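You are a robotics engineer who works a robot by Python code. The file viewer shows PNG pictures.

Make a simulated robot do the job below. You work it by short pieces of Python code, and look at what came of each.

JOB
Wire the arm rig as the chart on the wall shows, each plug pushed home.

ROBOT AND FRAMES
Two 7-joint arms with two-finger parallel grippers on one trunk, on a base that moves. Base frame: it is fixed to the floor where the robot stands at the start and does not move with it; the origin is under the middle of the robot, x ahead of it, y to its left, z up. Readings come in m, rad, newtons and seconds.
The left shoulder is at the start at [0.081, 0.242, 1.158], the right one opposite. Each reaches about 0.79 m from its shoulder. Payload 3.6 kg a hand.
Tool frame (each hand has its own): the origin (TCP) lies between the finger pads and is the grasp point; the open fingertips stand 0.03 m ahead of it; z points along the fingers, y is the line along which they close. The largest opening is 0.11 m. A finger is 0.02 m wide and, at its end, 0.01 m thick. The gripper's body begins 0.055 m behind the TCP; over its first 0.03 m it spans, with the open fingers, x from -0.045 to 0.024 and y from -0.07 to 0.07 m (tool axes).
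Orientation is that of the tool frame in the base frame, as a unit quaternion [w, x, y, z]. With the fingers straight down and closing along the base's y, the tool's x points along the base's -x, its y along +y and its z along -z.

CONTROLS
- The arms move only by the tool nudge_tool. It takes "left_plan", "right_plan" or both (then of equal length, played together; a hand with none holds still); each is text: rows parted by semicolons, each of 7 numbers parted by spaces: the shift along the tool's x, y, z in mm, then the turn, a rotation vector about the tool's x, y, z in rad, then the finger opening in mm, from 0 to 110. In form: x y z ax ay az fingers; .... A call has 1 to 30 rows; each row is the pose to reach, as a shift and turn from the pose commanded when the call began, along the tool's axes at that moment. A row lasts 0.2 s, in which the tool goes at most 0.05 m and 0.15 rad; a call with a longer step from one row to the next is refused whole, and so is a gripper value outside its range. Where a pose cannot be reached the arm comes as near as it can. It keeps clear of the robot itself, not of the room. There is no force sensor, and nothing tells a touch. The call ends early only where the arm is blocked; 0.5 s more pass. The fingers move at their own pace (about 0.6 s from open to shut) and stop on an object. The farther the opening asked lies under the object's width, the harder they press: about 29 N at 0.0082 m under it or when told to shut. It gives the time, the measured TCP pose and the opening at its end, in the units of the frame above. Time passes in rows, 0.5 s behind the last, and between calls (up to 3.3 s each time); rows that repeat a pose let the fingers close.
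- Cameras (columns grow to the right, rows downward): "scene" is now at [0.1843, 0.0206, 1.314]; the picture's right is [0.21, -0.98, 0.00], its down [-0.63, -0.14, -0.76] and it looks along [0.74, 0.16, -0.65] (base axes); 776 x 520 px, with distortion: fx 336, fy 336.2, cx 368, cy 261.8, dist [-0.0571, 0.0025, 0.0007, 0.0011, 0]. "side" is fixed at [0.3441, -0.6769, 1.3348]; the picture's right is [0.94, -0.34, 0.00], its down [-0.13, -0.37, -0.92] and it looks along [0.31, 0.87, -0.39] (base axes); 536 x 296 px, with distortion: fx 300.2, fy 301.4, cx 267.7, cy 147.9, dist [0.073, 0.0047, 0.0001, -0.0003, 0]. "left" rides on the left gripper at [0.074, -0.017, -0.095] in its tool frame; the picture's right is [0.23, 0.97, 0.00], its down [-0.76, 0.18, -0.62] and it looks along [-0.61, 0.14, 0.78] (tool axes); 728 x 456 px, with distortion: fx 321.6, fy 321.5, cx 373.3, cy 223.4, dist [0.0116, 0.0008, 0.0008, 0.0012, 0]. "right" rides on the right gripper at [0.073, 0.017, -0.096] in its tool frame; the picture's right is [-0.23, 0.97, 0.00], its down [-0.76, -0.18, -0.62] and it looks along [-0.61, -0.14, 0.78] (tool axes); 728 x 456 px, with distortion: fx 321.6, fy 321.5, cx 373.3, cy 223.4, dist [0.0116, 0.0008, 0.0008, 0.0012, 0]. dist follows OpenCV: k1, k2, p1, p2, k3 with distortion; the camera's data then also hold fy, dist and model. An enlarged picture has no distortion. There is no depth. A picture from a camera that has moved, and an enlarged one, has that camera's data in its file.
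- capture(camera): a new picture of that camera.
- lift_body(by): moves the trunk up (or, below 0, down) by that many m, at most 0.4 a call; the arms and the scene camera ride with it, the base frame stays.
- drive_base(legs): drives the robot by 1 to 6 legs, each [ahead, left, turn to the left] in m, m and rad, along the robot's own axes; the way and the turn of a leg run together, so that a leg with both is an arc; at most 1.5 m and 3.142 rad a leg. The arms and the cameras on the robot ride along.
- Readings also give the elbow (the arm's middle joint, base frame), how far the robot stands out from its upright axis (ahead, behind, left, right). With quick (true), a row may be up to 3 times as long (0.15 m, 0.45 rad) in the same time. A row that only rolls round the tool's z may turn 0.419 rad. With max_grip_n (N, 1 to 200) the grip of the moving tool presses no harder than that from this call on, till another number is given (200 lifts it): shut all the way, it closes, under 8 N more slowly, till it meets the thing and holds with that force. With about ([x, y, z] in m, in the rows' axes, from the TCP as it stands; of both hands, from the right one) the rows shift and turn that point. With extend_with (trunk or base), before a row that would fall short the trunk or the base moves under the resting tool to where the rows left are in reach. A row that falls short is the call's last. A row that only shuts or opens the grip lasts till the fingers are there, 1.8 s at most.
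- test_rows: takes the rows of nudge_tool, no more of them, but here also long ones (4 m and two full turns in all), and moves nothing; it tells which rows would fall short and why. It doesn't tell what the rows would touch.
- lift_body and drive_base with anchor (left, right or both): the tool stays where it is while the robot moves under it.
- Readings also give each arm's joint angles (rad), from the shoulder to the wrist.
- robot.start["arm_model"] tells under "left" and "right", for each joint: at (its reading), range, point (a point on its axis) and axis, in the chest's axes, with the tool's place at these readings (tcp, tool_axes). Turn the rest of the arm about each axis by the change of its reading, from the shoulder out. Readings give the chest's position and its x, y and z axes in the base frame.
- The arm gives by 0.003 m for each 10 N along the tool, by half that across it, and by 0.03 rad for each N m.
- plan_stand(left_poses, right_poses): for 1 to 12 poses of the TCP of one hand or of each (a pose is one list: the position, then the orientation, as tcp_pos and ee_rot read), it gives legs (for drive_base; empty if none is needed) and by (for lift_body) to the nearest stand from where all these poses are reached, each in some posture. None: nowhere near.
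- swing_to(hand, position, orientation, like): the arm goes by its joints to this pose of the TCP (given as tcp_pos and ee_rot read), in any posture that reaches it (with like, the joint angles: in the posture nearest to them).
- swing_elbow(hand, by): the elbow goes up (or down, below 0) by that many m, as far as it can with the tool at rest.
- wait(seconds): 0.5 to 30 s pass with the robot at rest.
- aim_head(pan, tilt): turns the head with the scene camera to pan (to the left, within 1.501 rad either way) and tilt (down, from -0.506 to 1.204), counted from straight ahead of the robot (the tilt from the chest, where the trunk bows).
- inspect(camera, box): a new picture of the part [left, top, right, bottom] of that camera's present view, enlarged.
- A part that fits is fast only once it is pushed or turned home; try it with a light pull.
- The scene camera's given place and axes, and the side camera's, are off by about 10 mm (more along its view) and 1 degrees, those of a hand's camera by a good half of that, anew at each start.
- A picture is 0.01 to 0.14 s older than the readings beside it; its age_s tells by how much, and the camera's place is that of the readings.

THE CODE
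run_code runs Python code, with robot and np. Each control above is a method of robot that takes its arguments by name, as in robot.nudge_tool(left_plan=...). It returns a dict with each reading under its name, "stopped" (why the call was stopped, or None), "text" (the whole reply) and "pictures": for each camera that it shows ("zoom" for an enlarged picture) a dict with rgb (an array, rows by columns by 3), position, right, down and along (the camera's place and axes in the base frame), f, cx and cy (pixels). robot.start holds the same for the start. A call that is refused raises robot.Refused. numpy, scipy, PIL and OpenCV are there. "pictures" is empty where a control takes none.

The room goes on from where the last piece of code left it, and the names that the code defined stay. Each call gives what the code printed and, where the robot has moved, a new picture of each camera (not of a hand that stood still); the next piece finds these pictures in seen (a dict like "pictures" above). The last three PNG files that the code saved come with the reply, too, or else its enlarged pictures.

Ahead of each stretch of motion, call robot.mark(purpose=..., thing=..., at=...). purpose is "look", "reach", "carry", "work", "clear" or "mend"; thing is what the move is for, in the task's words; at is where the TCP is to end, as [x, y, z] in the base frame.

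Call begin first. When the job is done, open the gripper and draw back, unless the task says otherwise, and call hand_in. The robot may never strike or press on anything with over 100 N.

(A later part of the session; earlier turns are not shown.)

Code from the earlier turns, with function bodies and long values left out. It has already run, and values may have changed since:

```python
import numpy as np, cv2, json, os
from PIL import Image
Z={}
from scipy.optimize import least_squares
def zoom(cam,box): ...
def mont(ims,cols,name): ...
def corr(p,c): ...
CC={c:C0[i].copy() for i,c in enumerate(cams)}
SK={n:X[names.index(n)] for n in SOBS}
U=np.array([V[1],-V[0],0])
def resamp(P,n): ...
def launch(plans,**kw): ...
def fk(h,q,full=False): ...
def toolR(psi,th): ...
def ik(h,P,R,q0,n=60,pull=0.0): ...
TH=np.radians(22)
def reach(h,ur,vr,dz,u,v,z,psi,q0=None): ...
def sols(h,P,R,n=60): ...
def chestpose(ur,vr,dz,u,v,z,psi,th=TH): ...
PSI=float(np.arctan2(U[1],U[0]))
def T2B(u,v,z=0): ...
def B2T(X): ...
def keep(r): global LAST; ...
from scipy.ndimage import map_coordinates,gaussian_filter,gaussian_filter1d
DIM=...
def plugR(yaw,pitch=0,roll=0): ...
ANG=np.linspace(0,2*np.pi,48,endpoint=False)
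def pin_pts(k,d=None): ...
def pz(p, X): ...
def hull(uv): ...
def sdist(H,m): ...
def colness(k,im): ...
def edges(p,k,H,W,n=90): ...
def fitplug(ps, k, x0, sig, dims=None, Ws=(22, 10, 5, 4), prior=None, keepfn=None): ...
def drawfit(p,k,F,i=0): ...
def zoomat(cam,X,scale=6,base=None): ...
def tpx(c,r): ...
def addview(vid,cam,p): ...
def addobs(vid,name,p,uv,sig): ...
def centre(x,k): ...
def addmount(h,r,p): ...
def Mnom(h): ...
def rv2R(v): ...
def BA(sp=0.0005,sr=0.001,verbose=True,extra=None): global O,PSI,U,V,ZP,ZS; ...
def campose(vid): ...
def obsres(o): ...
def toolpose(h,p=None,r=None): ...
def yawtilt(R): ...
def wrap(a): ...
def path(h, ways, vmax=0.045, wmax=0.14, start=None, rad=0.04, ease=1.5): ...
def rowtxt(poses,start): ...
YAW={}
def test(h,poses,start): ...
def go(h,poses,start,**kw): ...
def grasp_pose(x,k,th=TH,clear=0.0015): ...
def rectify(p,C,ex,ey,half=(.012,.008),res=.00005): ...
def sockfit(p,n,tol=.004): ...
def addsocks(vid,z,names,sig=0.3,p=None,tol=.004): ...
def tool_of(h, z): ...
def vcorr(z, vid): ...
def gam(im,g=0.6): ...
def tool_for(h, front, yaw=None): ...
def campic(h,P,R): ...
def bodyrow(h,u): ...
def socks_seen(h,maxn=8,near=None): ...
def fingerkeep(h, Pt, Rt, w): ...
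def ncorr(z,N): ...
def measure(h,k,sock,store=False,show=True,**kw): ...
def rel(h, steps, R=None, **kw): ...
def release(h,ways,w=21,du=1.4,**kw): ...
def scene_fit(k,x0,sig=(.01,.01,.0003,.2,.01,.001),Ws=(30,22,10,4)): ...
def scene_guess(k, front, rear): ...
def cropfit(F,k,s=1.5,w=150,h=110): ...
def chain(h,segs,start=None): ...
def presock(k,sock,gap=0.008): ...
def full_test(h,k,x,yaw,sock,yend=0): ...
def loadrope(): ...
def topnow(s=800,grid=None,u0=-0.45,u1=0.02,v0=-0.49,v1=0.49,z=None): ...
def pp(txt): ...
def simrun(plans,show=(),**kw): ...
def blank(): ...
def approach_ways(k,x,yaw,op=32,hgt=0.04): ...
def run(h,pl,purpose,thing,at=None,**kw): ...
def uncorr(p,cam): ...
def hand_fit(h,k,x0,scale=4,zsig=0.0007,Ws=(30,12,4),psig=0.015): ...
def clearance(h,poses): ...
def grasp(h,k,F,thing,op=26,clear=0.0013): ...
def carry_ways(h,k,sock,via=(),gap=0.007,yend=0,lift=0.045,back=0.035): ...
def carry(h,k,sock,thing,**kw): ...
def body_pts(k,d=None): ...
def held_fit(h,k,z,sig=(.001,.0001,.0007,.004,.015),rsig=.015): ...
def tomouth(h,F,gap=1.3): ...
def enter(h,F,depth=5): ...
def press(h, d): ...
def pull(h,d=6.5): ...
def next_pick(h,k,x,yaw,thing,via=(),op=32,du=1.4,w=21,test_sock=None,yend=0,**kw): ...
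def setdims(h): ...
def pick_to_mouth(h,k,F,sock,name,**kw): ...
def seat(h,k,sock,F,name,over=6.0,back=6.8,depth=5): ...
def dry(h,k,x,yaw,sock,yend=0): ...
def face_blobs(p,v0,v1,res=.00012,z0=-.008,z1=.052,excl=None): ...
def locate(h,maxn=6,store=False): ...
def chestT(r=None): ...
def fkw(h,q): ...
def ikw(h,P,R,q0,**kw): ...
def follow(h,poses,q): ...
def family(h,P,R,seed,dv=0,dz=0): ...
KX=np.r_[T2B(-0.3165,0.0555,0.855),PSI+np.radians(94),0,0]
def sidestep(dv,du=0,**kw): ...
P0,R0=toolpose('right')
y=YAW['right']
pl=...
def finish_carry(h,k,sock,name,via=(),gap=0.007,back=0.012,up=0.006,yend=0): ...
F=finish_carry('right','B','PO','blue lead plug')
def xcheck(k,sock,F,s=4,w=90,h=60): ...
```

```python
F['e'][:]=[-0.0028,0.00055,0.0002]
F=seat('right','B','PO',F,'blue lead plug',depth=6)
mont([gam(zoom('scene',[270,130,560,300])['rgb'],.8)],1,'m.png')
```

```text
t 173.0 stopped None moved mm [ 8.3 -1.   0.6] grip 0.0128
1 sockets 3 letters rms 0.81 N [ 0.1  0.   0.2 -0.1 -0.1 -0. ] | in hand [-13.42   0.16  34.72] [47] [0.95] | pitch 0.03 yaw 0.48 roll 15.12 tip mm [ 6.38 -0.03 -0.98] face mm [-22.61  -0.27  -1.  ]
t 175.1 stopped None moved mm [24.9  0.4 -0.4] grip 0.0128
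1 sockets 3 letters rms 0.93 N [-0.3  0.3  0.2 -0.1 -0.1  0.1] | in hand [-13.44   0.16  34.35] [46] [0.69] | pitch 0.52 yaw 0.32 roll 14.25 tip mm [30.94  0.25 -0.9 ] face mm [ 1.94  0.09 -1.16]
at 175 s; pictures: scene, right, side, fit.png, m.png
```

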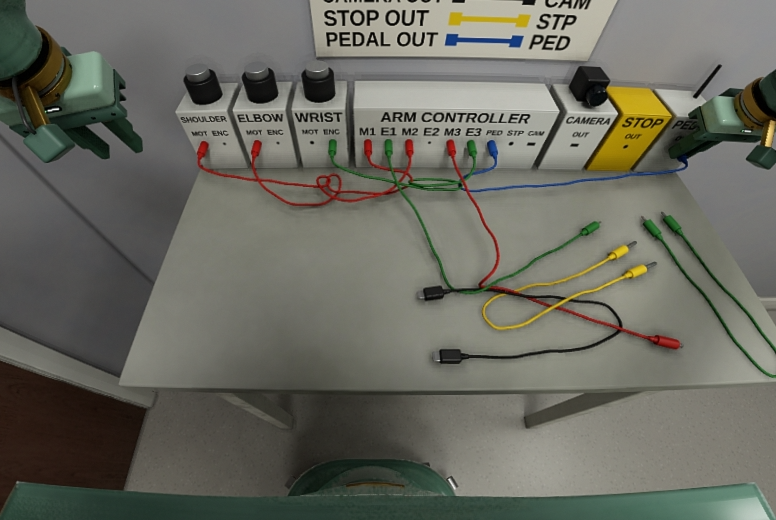

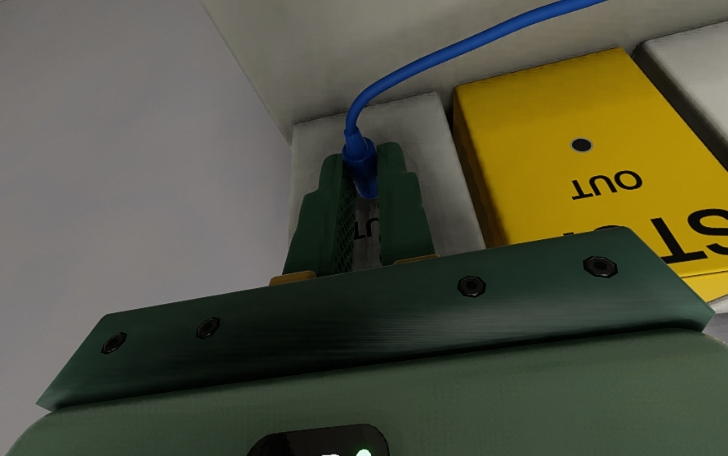

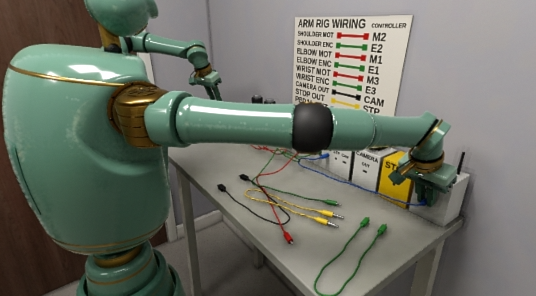

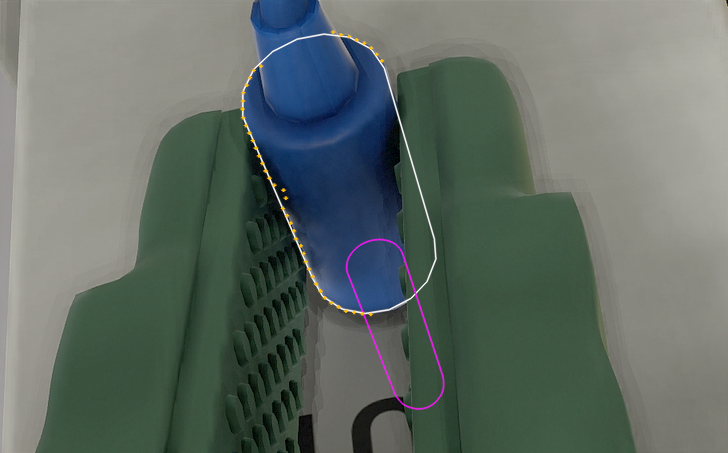

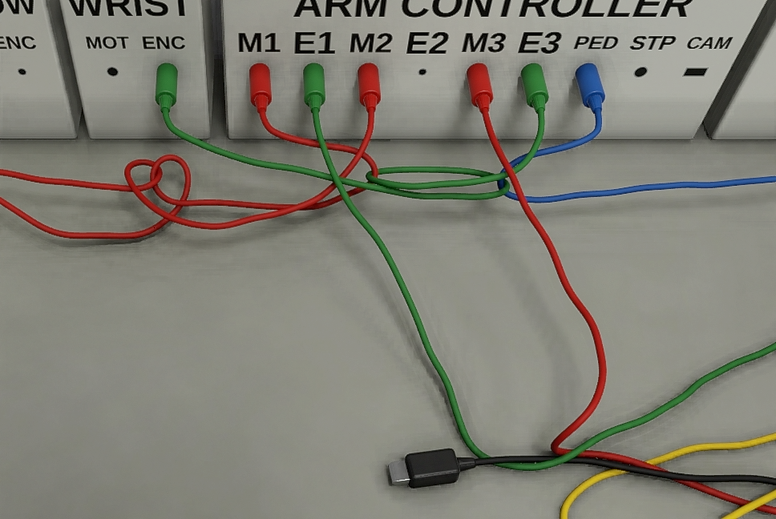

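```python
def depth(F): return (F['ef'][0]+F['ef'][2]*1.8)*1000
d0=depth(F)
rel('right',[(5,0,0,0),(8.8,0,0,0),(8.8,0,0,0),(4,0,0,0),(0.3,0,0,0)])
F=measure('right','B','PO',show=False);print(d0,depth(F));blank()
```

```text
t 176.3 stopped None moved mm [ 1.2  0.2 -1.2] grip 0.0128
1 sockets 3 letters rms 0.91 N [-0.5 -0.1  0.9 -0.1 -0.1  0.1] | in hand [-13.45   0.16  34.36] [47] [0.67] | pitch 0.66 yaw 0.50 roll -8.29 tip mm [32.04  0.32 -0.94] face mm [ 3.04  0.06 -1.27]
-0.15089557365906606 0.7523024170296633
at 176 s; pictures: scene, side
```

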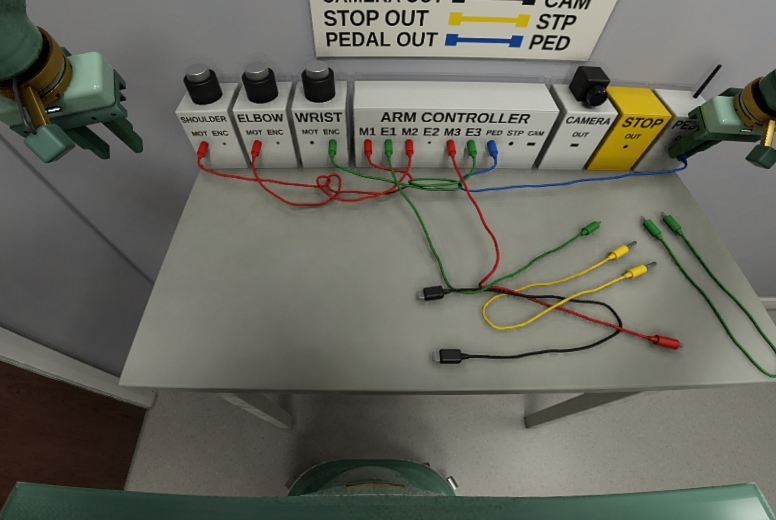

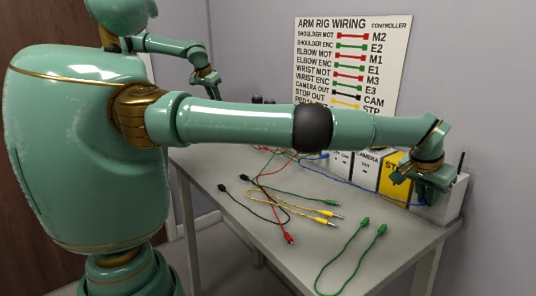

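```python
def Kover(z,cam,x,s=3,w=120,h=80):
    p=corr(z,CC[cam]) if cam else z;uv=pz(p,centre(x,'K'))[0].round().astype(int);off=np.array([max(uv[0]-w,0),max(uv[1]-h,0)])
    im=cv2.resize(gam(z['rgb'],.55)[off[1]:off[1]+2*h,off[0]:off[0]+2*w],None,fx=s,fy=s,interpolation=cv2.INTER_CUBIC);T=lambda q:np.round(((q-off+.5)*s-.5)*8).astype(np.int32)
    im2=im.copy()
    for P_,c in((pin_pts('K'),(255,0,255)),(body_pts('K'),(255,255,0))): cv2.polylines(im2,[T(hull(pz(p,x[:3]+P_@plugR(*x[3:]).T)))],True,c,1,cv2.LINE_AA,3)
    return im,im2,off
a=Kover(Z['ks'],'scene',KX,3);b=Kover(Z['kl'],'left',KX,1.5,240,160);print(a[2],b[2])
mont([a[0],a[1],b[0],b[1]],2,'m.png')
```

```text
[261 176] [125  65]
at 176 s; pictures: m.png
```

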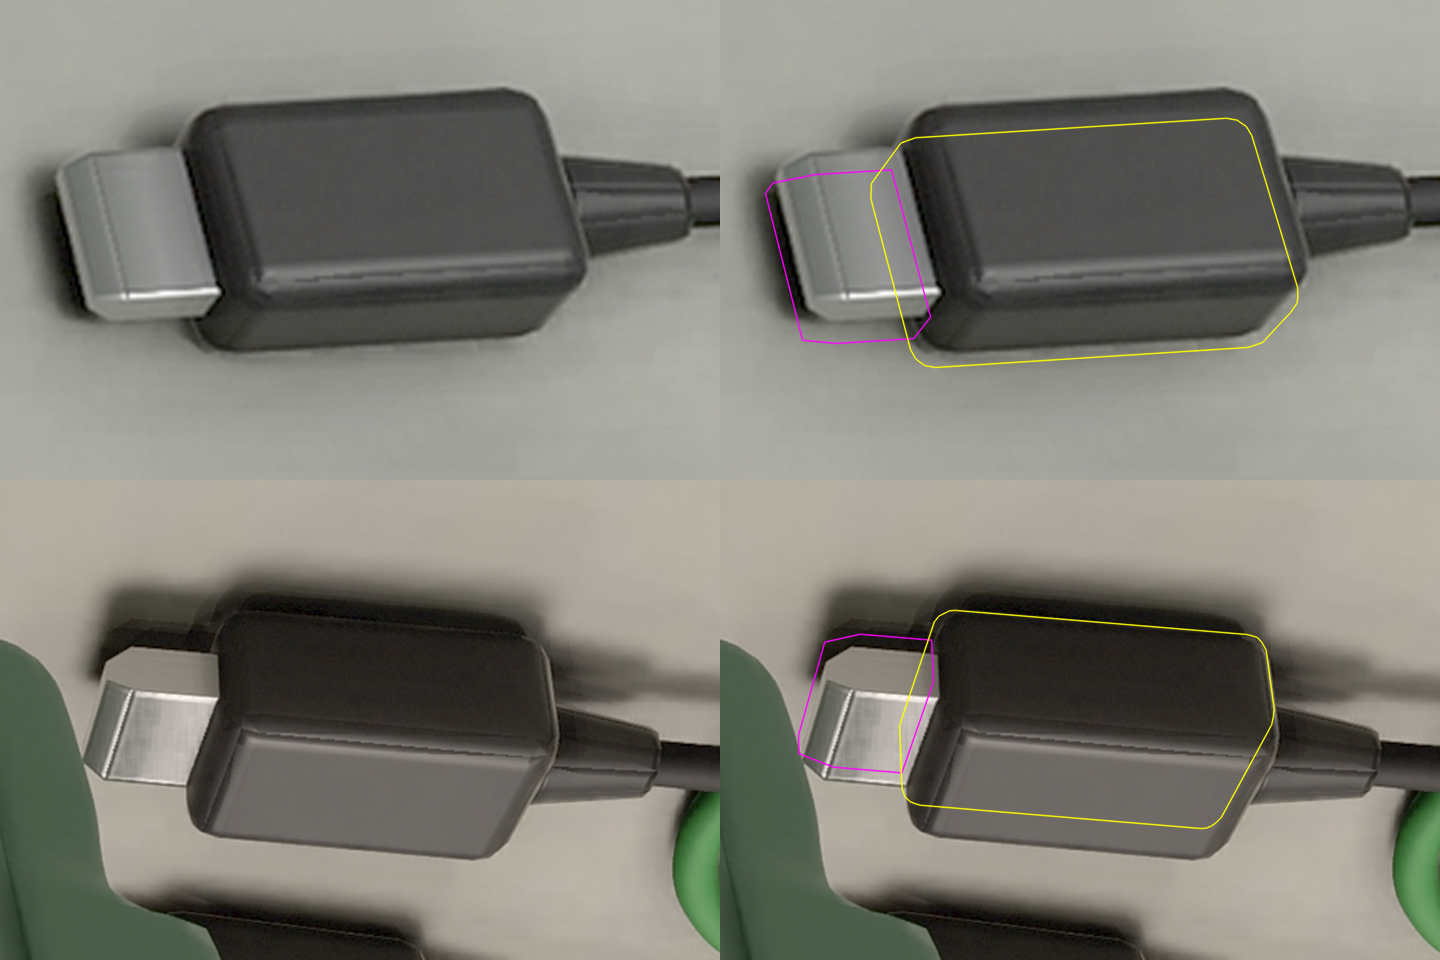

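```python
def pin_pts(k,d=None):
    d=d or DIM[k]
    if k=='K': return np.array([[x,j*(d['wp']/2-c*d.get('cw',.5)),l*(d['hp']/2-c)] for x,c in((0,0),(d['Lp']-d.get('cl',.0025),0),(d['Lp'],d.get('ch',.0012))) for j in(1,-1) for l in(1,-1)])
    return np.vstack([np.c_[np.full(48,x),r*np.cos(ANG),r*np.sin(ANG)] for x,r in [(0,d['rp'])]+[(d['Lp']-d['rp']*(1-np.sin(t)),d['rp']*np.cos(t)) for t in np.linspace(0,1.5,6)]])
cv=lambda P,s,off,dy=0:(np.array(P,float)-[0,dy]+.5)/s-.5+off
sbp=cv([(250,101),(350,96),(450,90),(505,87),(530,97),(548,135),(585,255),(575,295),(548,325),(500,337),(400,342),(300,348),(230,352),(200,338),(195,120),(210,106)],3,(261,176))
stp=cv([(100,152),(170,148),(70,163),(57,178),(68,235),(82,295),(100,316),(130,319),(195,316)],3,(261,176))
lbp=cv([(270,610),(400,622),(500,633),(545,660),(557,725),(545,775),(510,835),(470,858),(350,847),(230,835),(195,820),(188,790),(222,625)],1.5,(125,65),480)
ltp=cv([(135,646),(200,651),(105,662),(97,690),(84,755),(102,777),(150,782)],1.5,(125,65),480)
ps_,pl_=corr(Z['ks'],CC['scene']),corr(Z['kl'],CC['left']);dn=['w','h','L','e','wp','hp','Lp','cl','ch','cw'];d0=np.array([.016,.012,.028,.0018,.012,.0045,.009,.0025,.0012,.5])
def f(y):
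    d=dict(zip(dn,y[6:16]));R=plugR(*y[3:6]);B=y[:3]+body_pts('K',d)@R.T;Tg=y[:3]+pin_pts('K',d)@R.T
    return np.r_[sdist(hull(pz(ps_,B)),sbp)/.6,sdist(hull(pz(ps_,Tg)),stp)/.6,sdist(hull(pz(pl_,B+y[16:19])),lbp)/1.5,sdist(hull(pz(pl_,Tg+y[16:19])),ltp)/1.5,y[16:19]/.001,(y[2]-y[7]/2-(ZP-.007))/.0007,y[4:6]/.01,(y[6:16]-d0)/np.r_[[.002]*7,.001,.0005,.5]]
s=least_squares(f,np.r_[KX+[0,0,.002,0,0,0],d0,0,0,0],x_scale=1e-3,diff_step=None);print(B2T(s.x[:3]),np.degrees(s.x[3:6]-[PSI,0,0]),dict(zip(dn,(s.x[6:16]*1000).round(2).tolist())),s.x[16:]*1000,np.sqrt(np.mean(s.fun**2)))
DIM['K'].update(zip(dn,s.x[6:16]));KX=s.x[:6].copy();kx2=KX.copy();kx2[:3]+=s.x[16:19]
mont([Kover(Z['ks'],'scene',KX,3)[1],Kover(Z['kl'],'left',kx2,1.5,240,160)[1]],2,'m.png')
```

```text
[-0.3153  0.0549  0.8566] [93.5195 -0.2307 -0.1272] {'w': 16.78, 'h': 13.28, 'L': 27.42, 'e': 2.5, 'wp': 11.85, 'hp': 4.63, 'Lp': 9.29, 'cl': 1.87, 'ch': 1.03, 'cw': 716.16} [-0.4954  0.1281  0.4399] 0.5521780637474264
at 176 s; pictures: m.png
```

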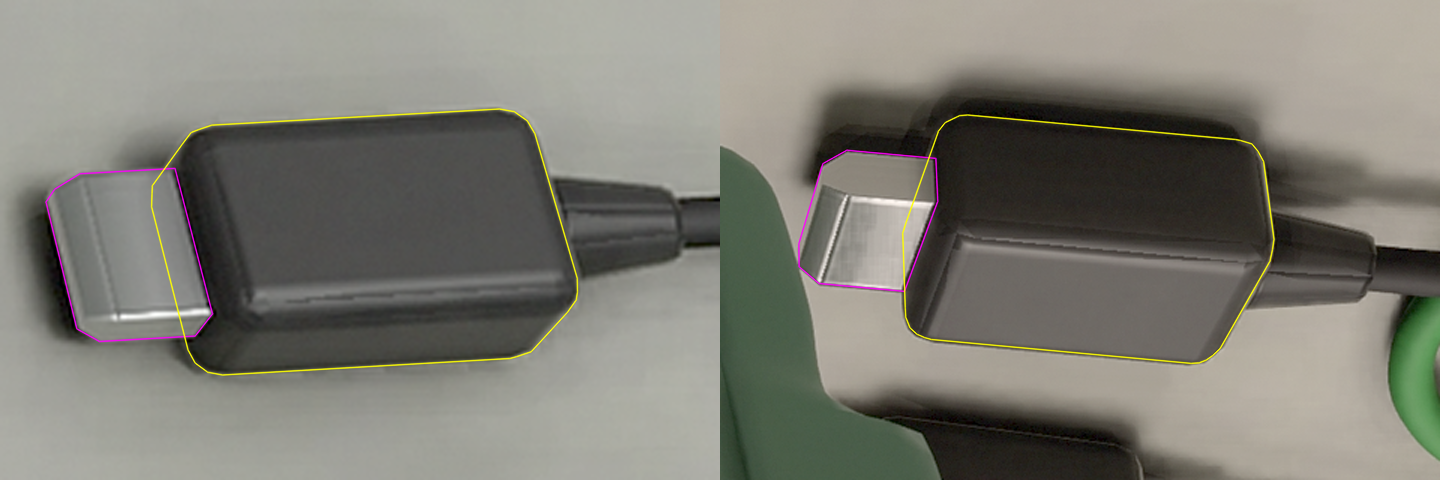

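```python
import inspect as _i
sc=robot.capture(camera='scene')['pictures']['scene']
Image.fromarray(cv2.resize(gam(sc['rgb'],.8),None,fx=2,fy=2,interpolation=cv2.INTER_CUBIC)).save('a.png')
t=topnow(1400,grid=0.05)
Image.fromarray(t).save('b.png')
sd=robot.capture(camera='side')['pictures']['side']
Image.fromarray(cv2.resize(gam(sd['rgb'],.8),None,fx=2.5,fy=2.5,interpolation=cv2.INTER_CUBIC)).save('c.png')
```

```text
at 176 s; pictures: a.png, b.png, c.png
```

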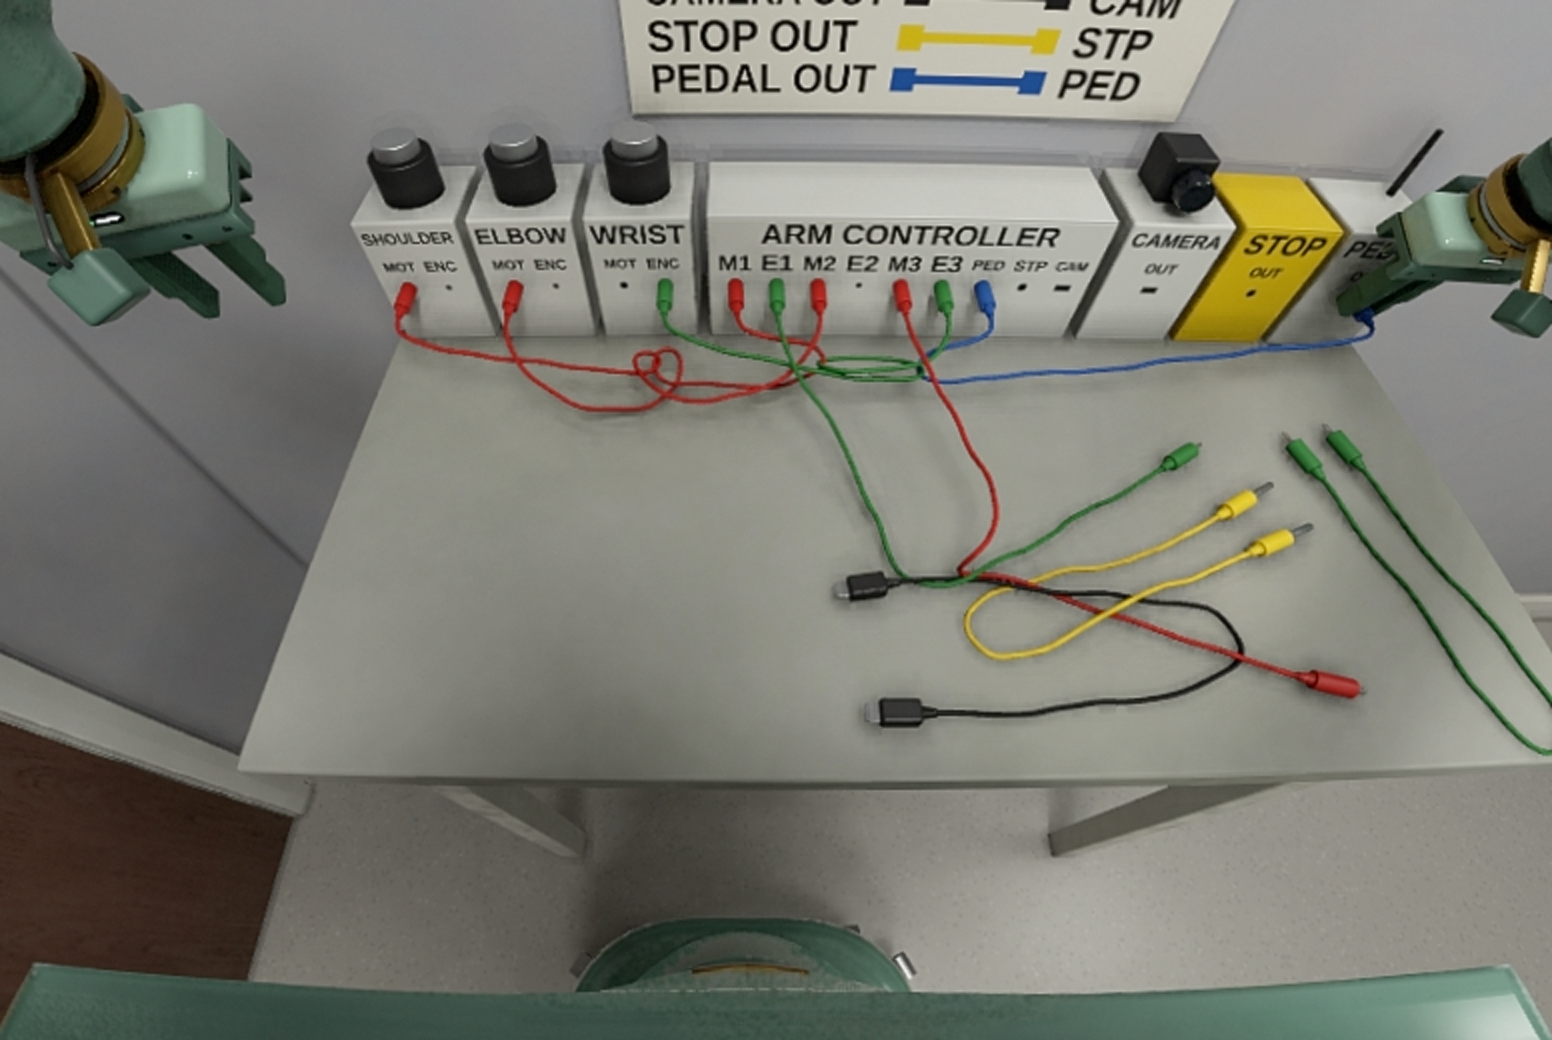

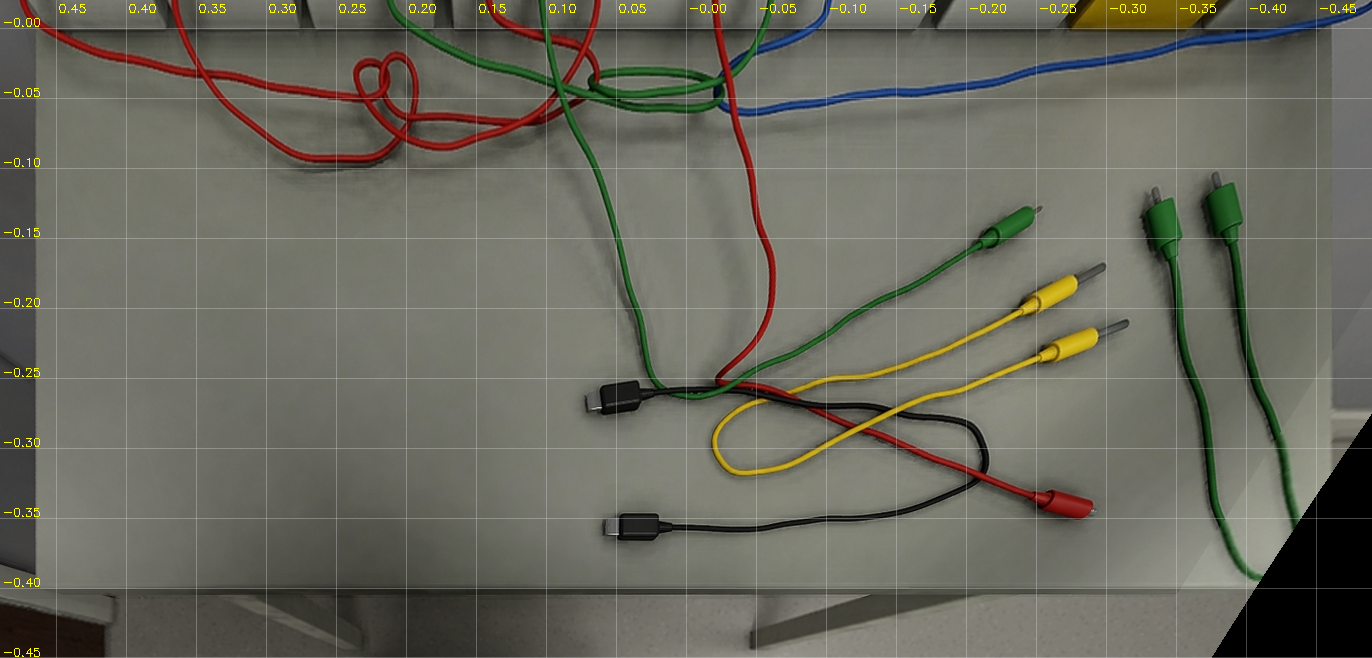

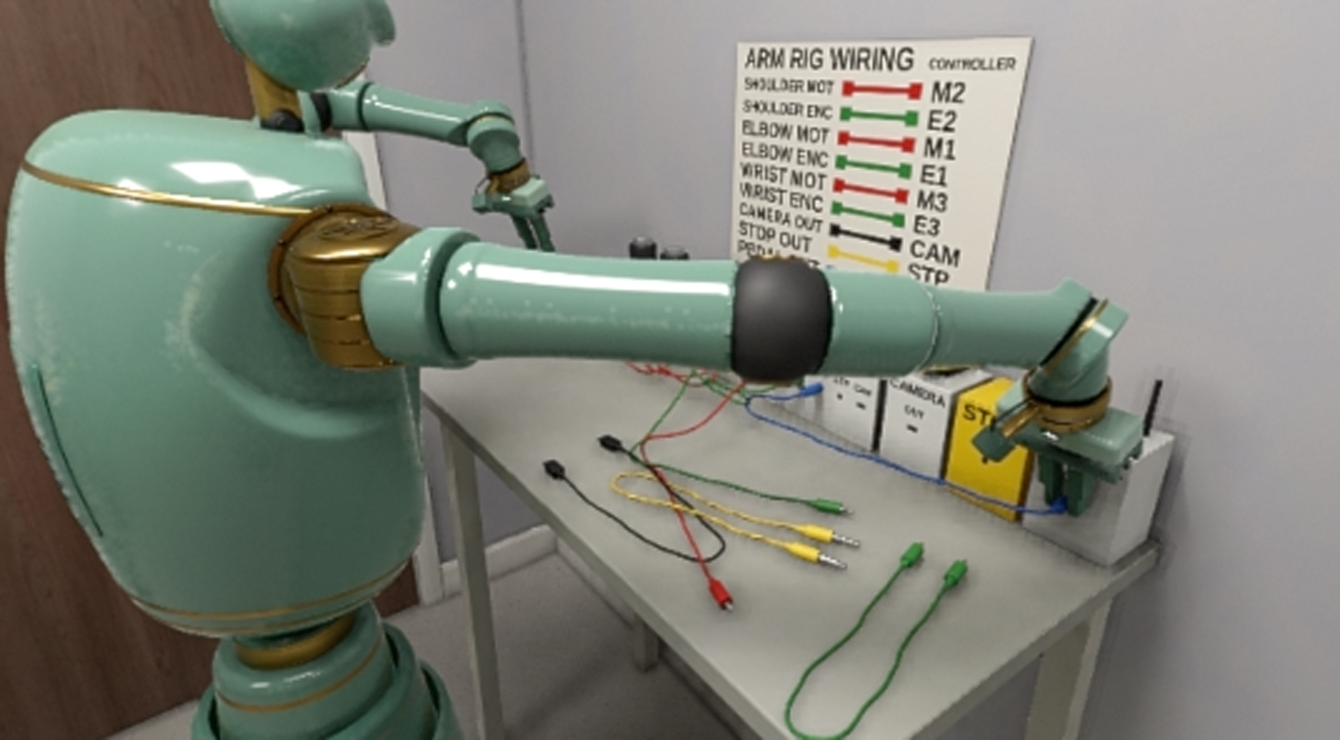

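```python
z1=zoom('scene',[405,255,535,342]); z2=zoom('scene',[500,265,640,359])
z3=zoom('side',[225,160,315,210])
Image.fromarray(cv2.resize(gam(z1['rgb'],.7),None,fx=1.7,fy=1.7,interpolation=cv2.INTER_CUBIC)).save('a.png')
Image.fromarray(cv2.resize(gam(z2['rgb'],.7),None,fx=1.5,fy=1.5,interpolation=cv2.INTER_CUBIC)).save('b.png')
Image.fromarray(cv2.resize(gam(z3['rgb'],.7),None,fx=2,fy=2,interpolation=cv2.INTER_CUBIC)).save('c.png')
```

```text
at 176 s; pictures: a.png, b.png, c.png
```

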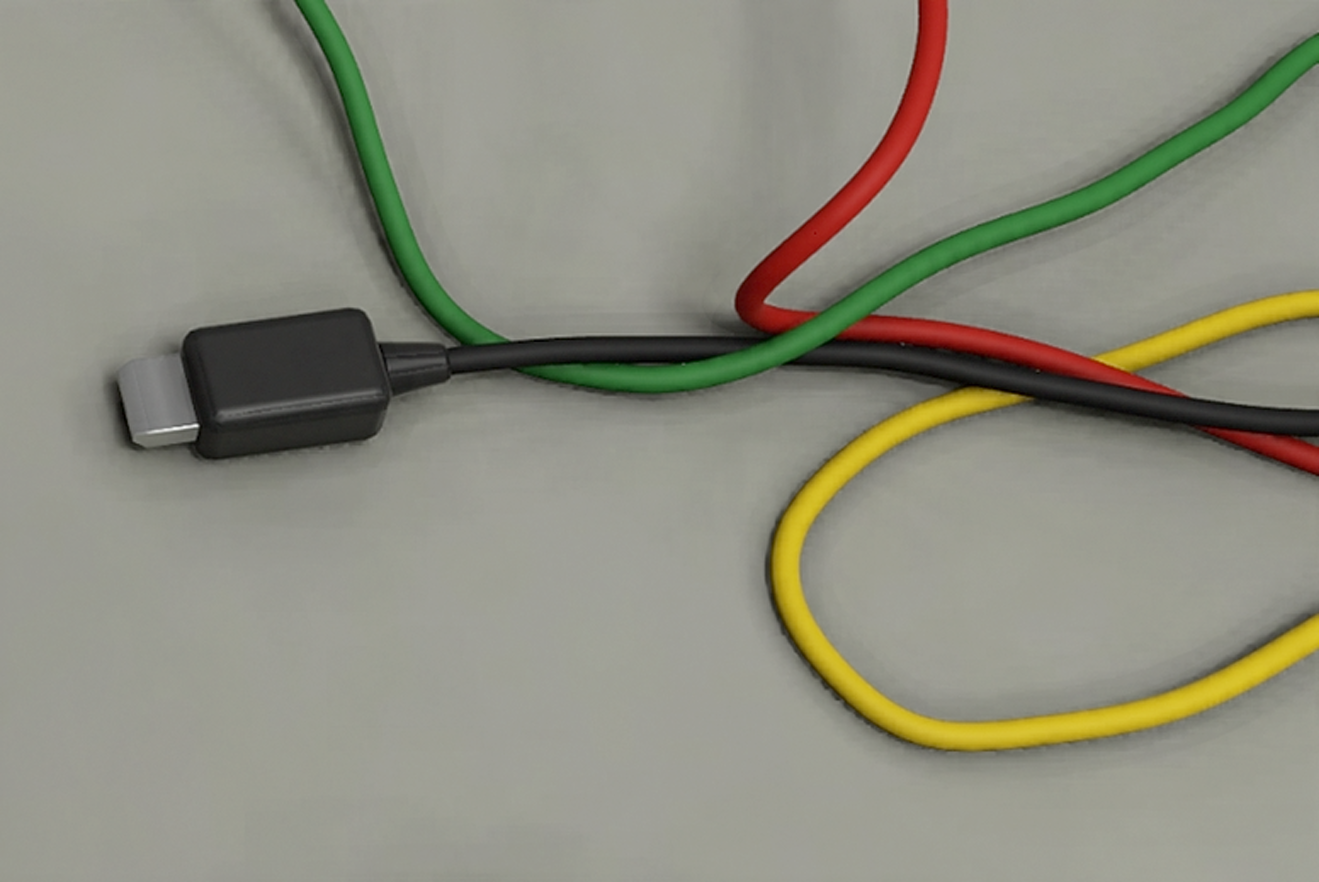

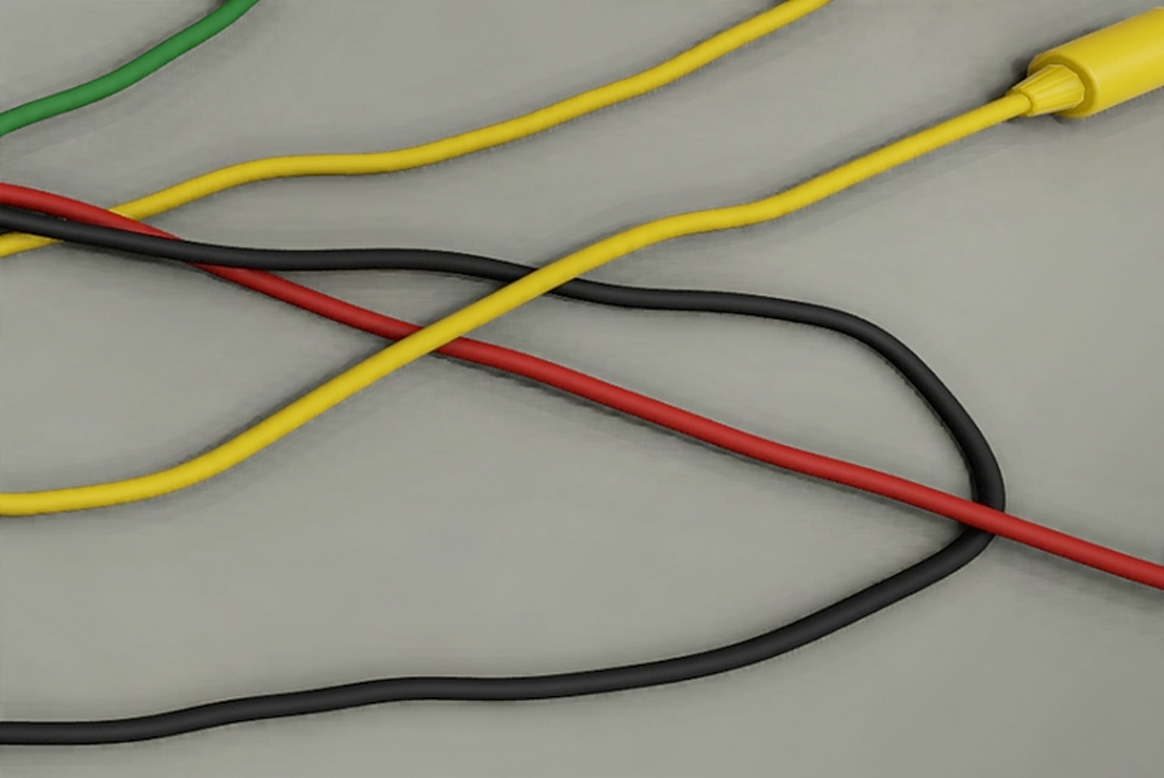

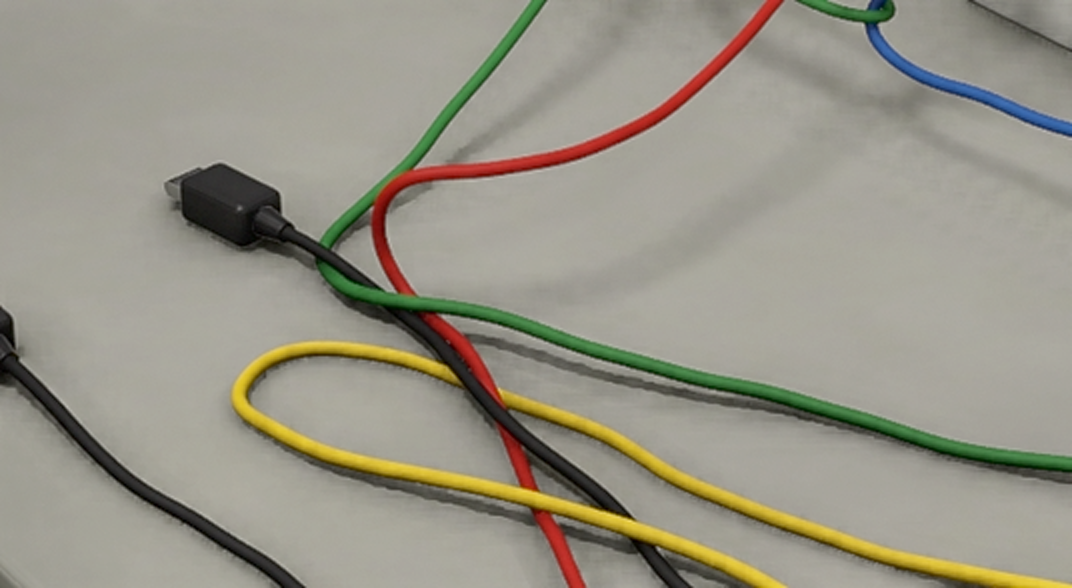

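```python
x0=scene_guess('K',(423.8,293.5),(443,292))
print(B2T(x0[:3]),np.degrees(wrap(x0[3]-PSI)))
Fn=scene_fit('K',x0,Ws=(14,8,4));x=Fn['x']
a,b,_=Kover(Fn['p'],None,x,s=4,w=110,h=70)
mont([a,b,cropfit(Fn,'K',4,110,70)],2,'m.png')
yaw=wrap(x[3]-PSI);dry('right','K',x,yaw,'CAM')
```

```text
[-0.2665  0.0619  0.8566] 95.05068748178975
scene fit [-0.268   0.0616  0.8566] yaw 98.7 pitch -0.0 [80] [0.13]
32 rows: every row is in reach
at 176 s; pictures: scene, side, m.png
```

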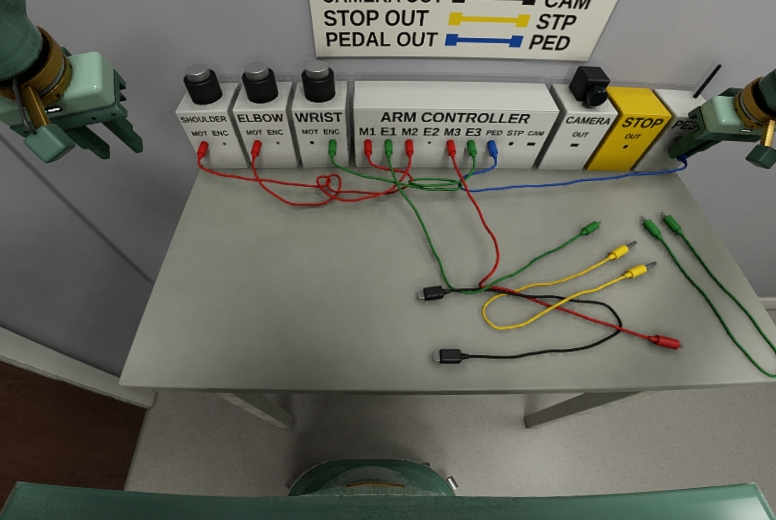

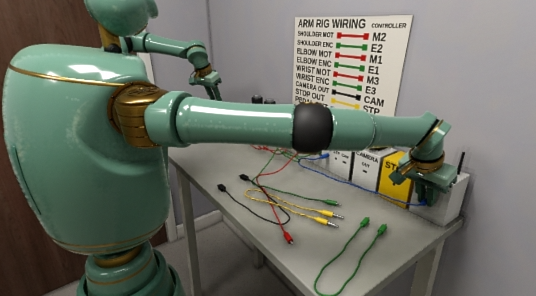

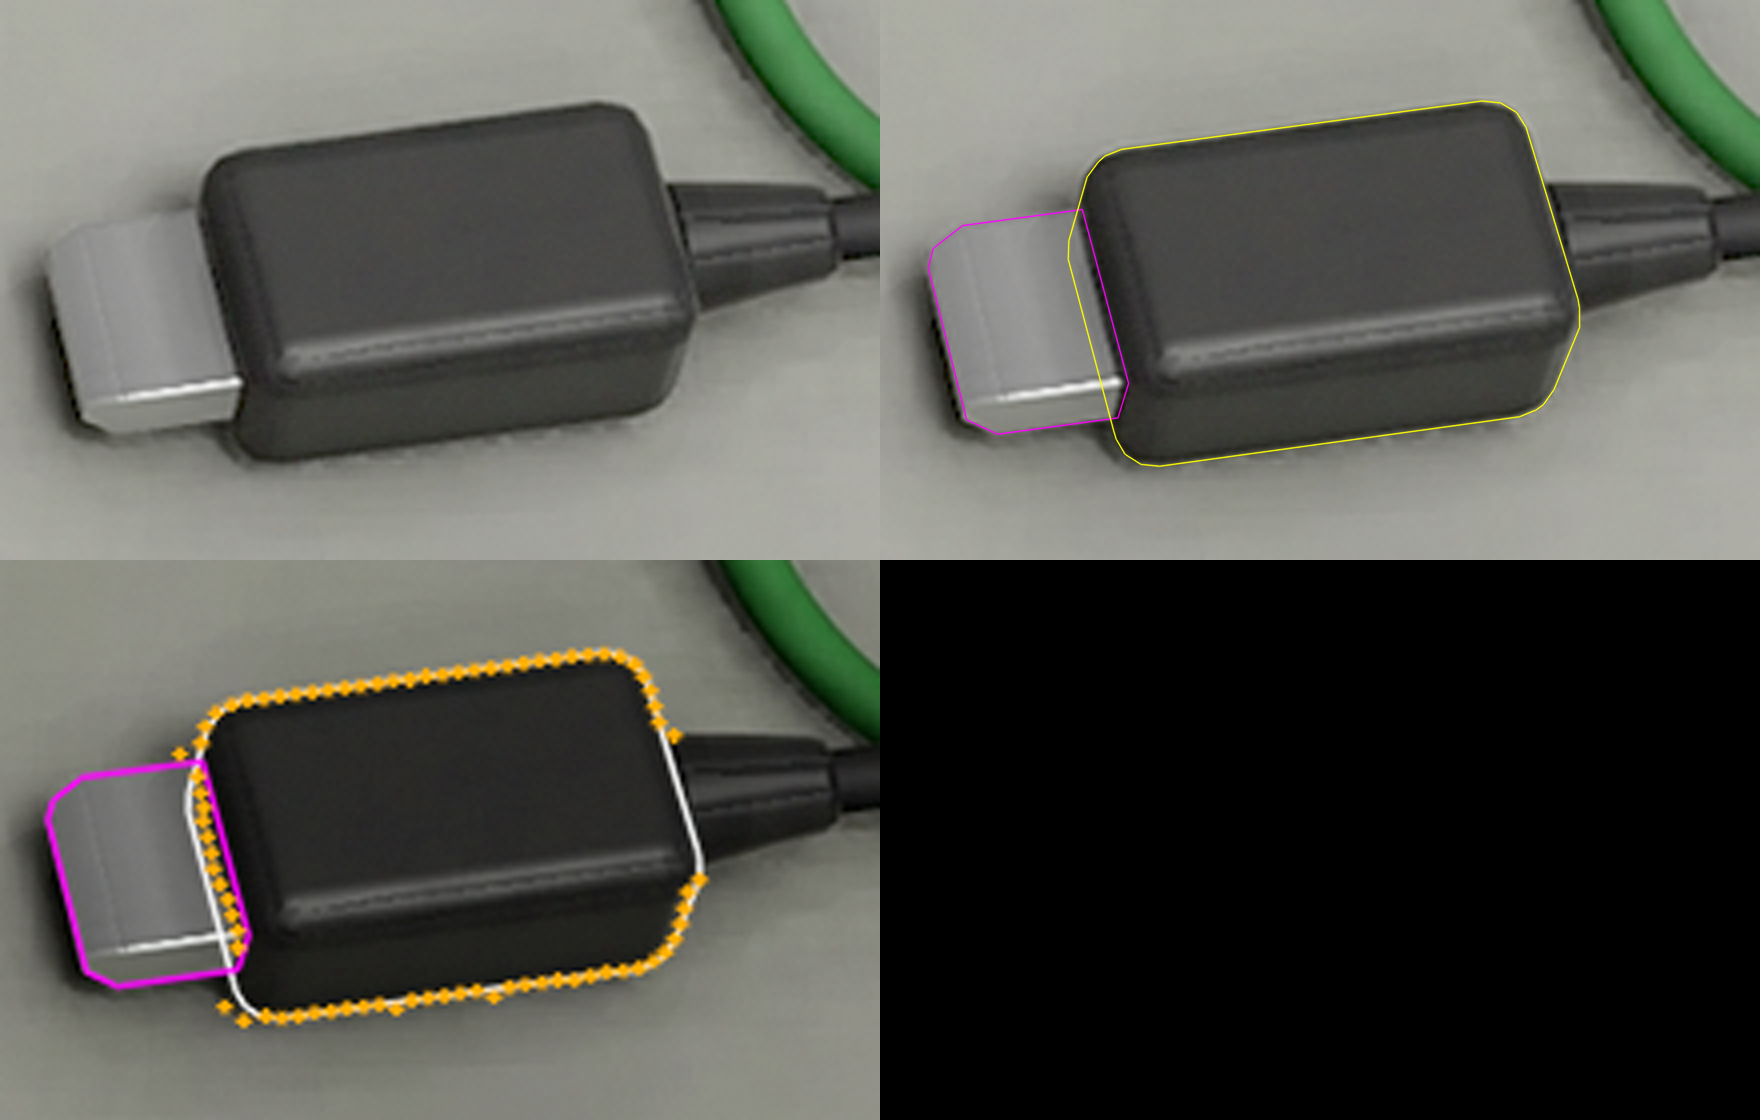

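```python
h='right';k='K'
r=next_pick(h,k,x,yaw,'black plug for CAM',via=[(-0.14,-0.28,0.99)],op=36,du=1.2,w=20)
F=hand_fit(h,k,x,Ws=(20,10,4))
a,b,_=Kover(F['p'],None,F['x'],s=3,w=130,h=90)
mont([a,b,cropfit(F,'K',3,130,90)],2,'m.png')
```

```text
clearance 0.043
t 180.4 right T [-0.2659  0.0388  0.9236] err mm [-1.7  0.4  0.9] rot [1. 2. 4.] grip 0.0358 q [ 1.78  0.77 -1.85  2.15  1.92 -1.16 -0.08] elbow [-0.33 -0.3   1.17]
hand fit [-0.2682  0.0617  0.8567] yaw 105.2 pitch -0.2 [36] [1.39] in tool [ 1.56 -0.7  72.39] cam-cmd [ 0.  -1.9  1.6]
at 180 s; pictures: scene, right, side, m.png
```

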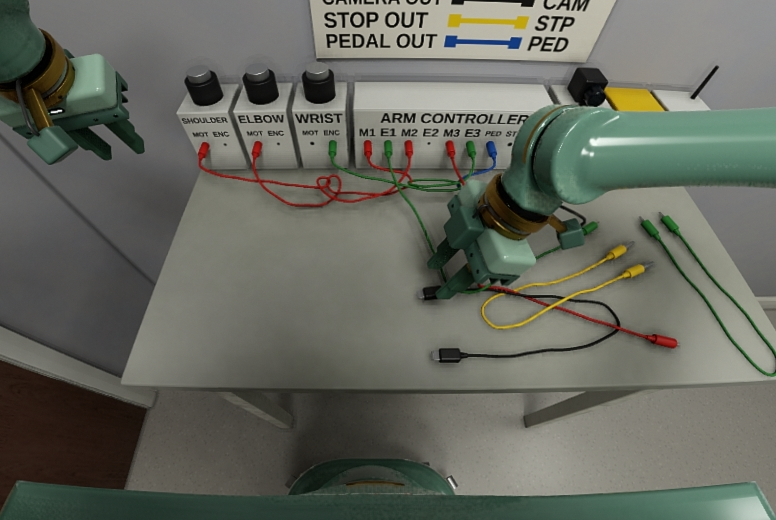

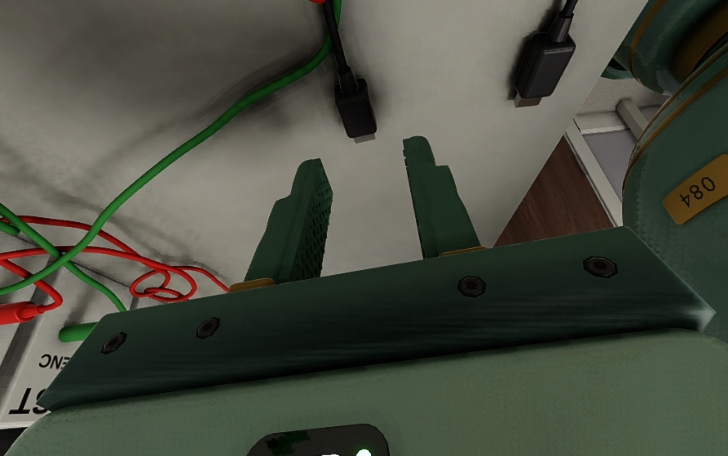

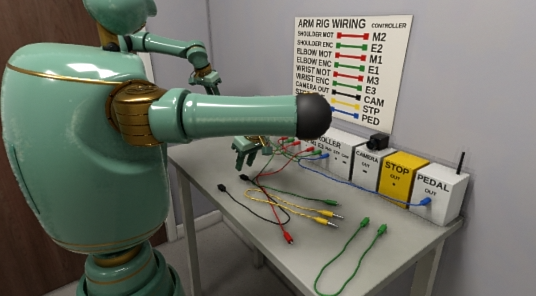

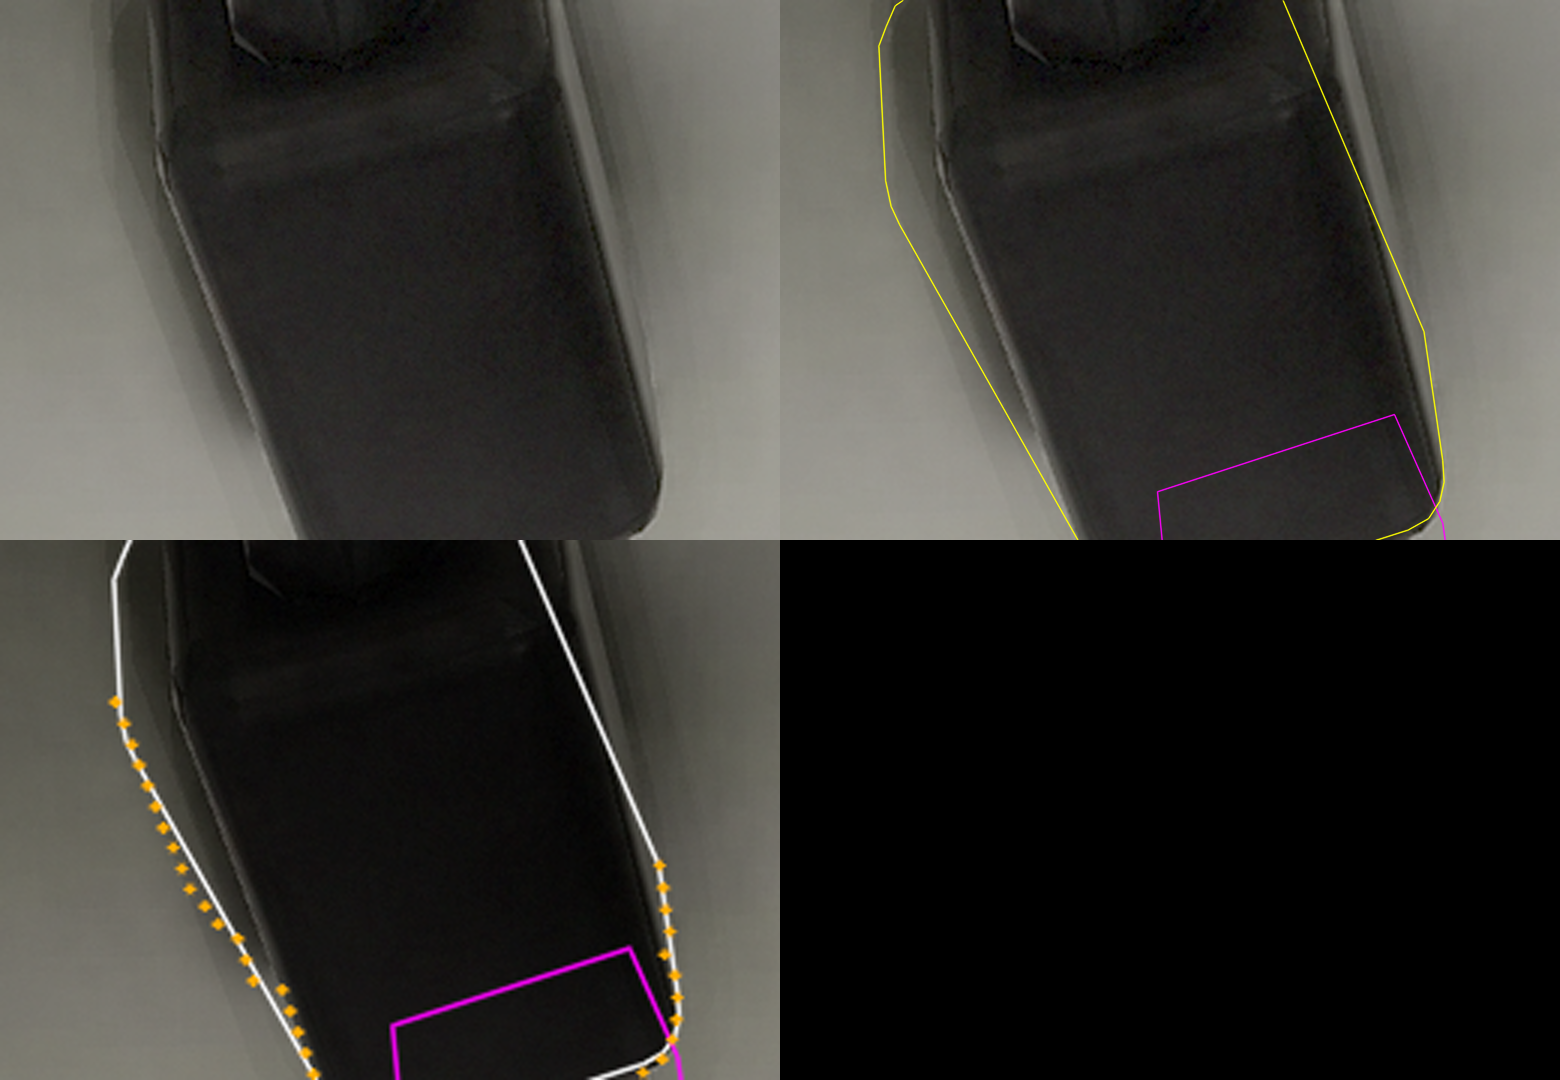

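```python
p=F['p'];a,b,off=Kover(p,None,x,s=2,w=170,h=190)
g=p['rgb'].astype(float).mean(2);uv=pz(p,centre(x,'K'))[0].round().astype(int);print(uv)
for dy in(-90,-40,10,60): print(dy,g[uv[1]+dy,uv[0]-130:uv[0]+130:5].round().astype(int).tolist())
L=np.log(gaussian_filter(g,0.8)+4);Lc=L[off[1]:off[1]+380,off[0]:off[0]+340];Li=cv2.applyColorMap(np.uint8(np.clip((Lc-2.2)/2.7,0,1)*255),cv2.COLORMAP_TURBO)[...,::-1]
mont([a,b,cv2.resize(Li,None,fx=2,fy=2,interpolation=cv2.INTER_NEAREST)],3,'m.png')
```

```text
[362 225]
-90 [49, 52, 49, 45, 41, 32, 22, 22, 19, 4, 3, 2, 3, 36, 8, 6, 5, 6, 6, 7, 4, 6, 3, 2, 3, 2, 2, 6, 3, 3, 5, 7, 8, 9, 14, 49, 32, 40, 46, 56, 60, 63, 69, 70, 72, 75, 75, 74, 77, 79, 82, 85]
-40 [64, 63, 64, 62, 58, 52, 38, 27, 20, 12, 6, 6, 6, 9, 8, 9, 12, 9, 7, 7, 9, 7, 8, 7, 6, 5, 7, 4, 5, 5, 5, 5, 4, 4, 2, 5, 9, 46, 23, 30, 39, 44, 51, 54, 59, 66, 68, 72, 72, 75, 78, 81]
10 [76, 75, 75, 76, 77, 77, 77, 71, 58, 50, 34, 23, 19, 9, 8, 9, 9, 7, 8, 7, 7, 7, 7, 7, 7, 7, 7, 7, 6, 7, 6, 7, 5, 5, 3, 2, 2, 2, 8, 37, 45, 54, 59, 64, 71, 75, 81, 82, 88, 91, 94, 95]
60 [93, 94, 94, 93, 95, 96, 94, 95, 95, 94, 91, 85, 75, 70, 62, 59, 17, 11, 11, 11, 10, 10, 9, 9, 9, 10, 10, 9, 9, 8, 9, 10, 8, 7, 8, 7, 6, 6, 7, 6, 6, 12, 80, 86, 88, 89, 94, 95, 96, 100, 101, 105]
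at 180 s; pictures: none, as the robot has not moved
```

```python
print(a.shape,b.shape,Li.shape)
mont([a,b,cv2.resize(np.ascontiguousarray(Li),None,fx=2,fy=2,interpolation=cv2.INTER_NEAREST)],3,'a.png')
```

```text
(760, 680, 3) (760, 680, 3) (380, 340, 3)
at 180 s; pictures: none, as the robot has not moved
```

```python
mont([b,cv2.resize(np.ascontiguousarray(Li),None,fx=2,fy=2,interpolation=cv2.INTER_NEAREST)],2,'a.png')
```

```text
at 180 s; pictures: a.png
```

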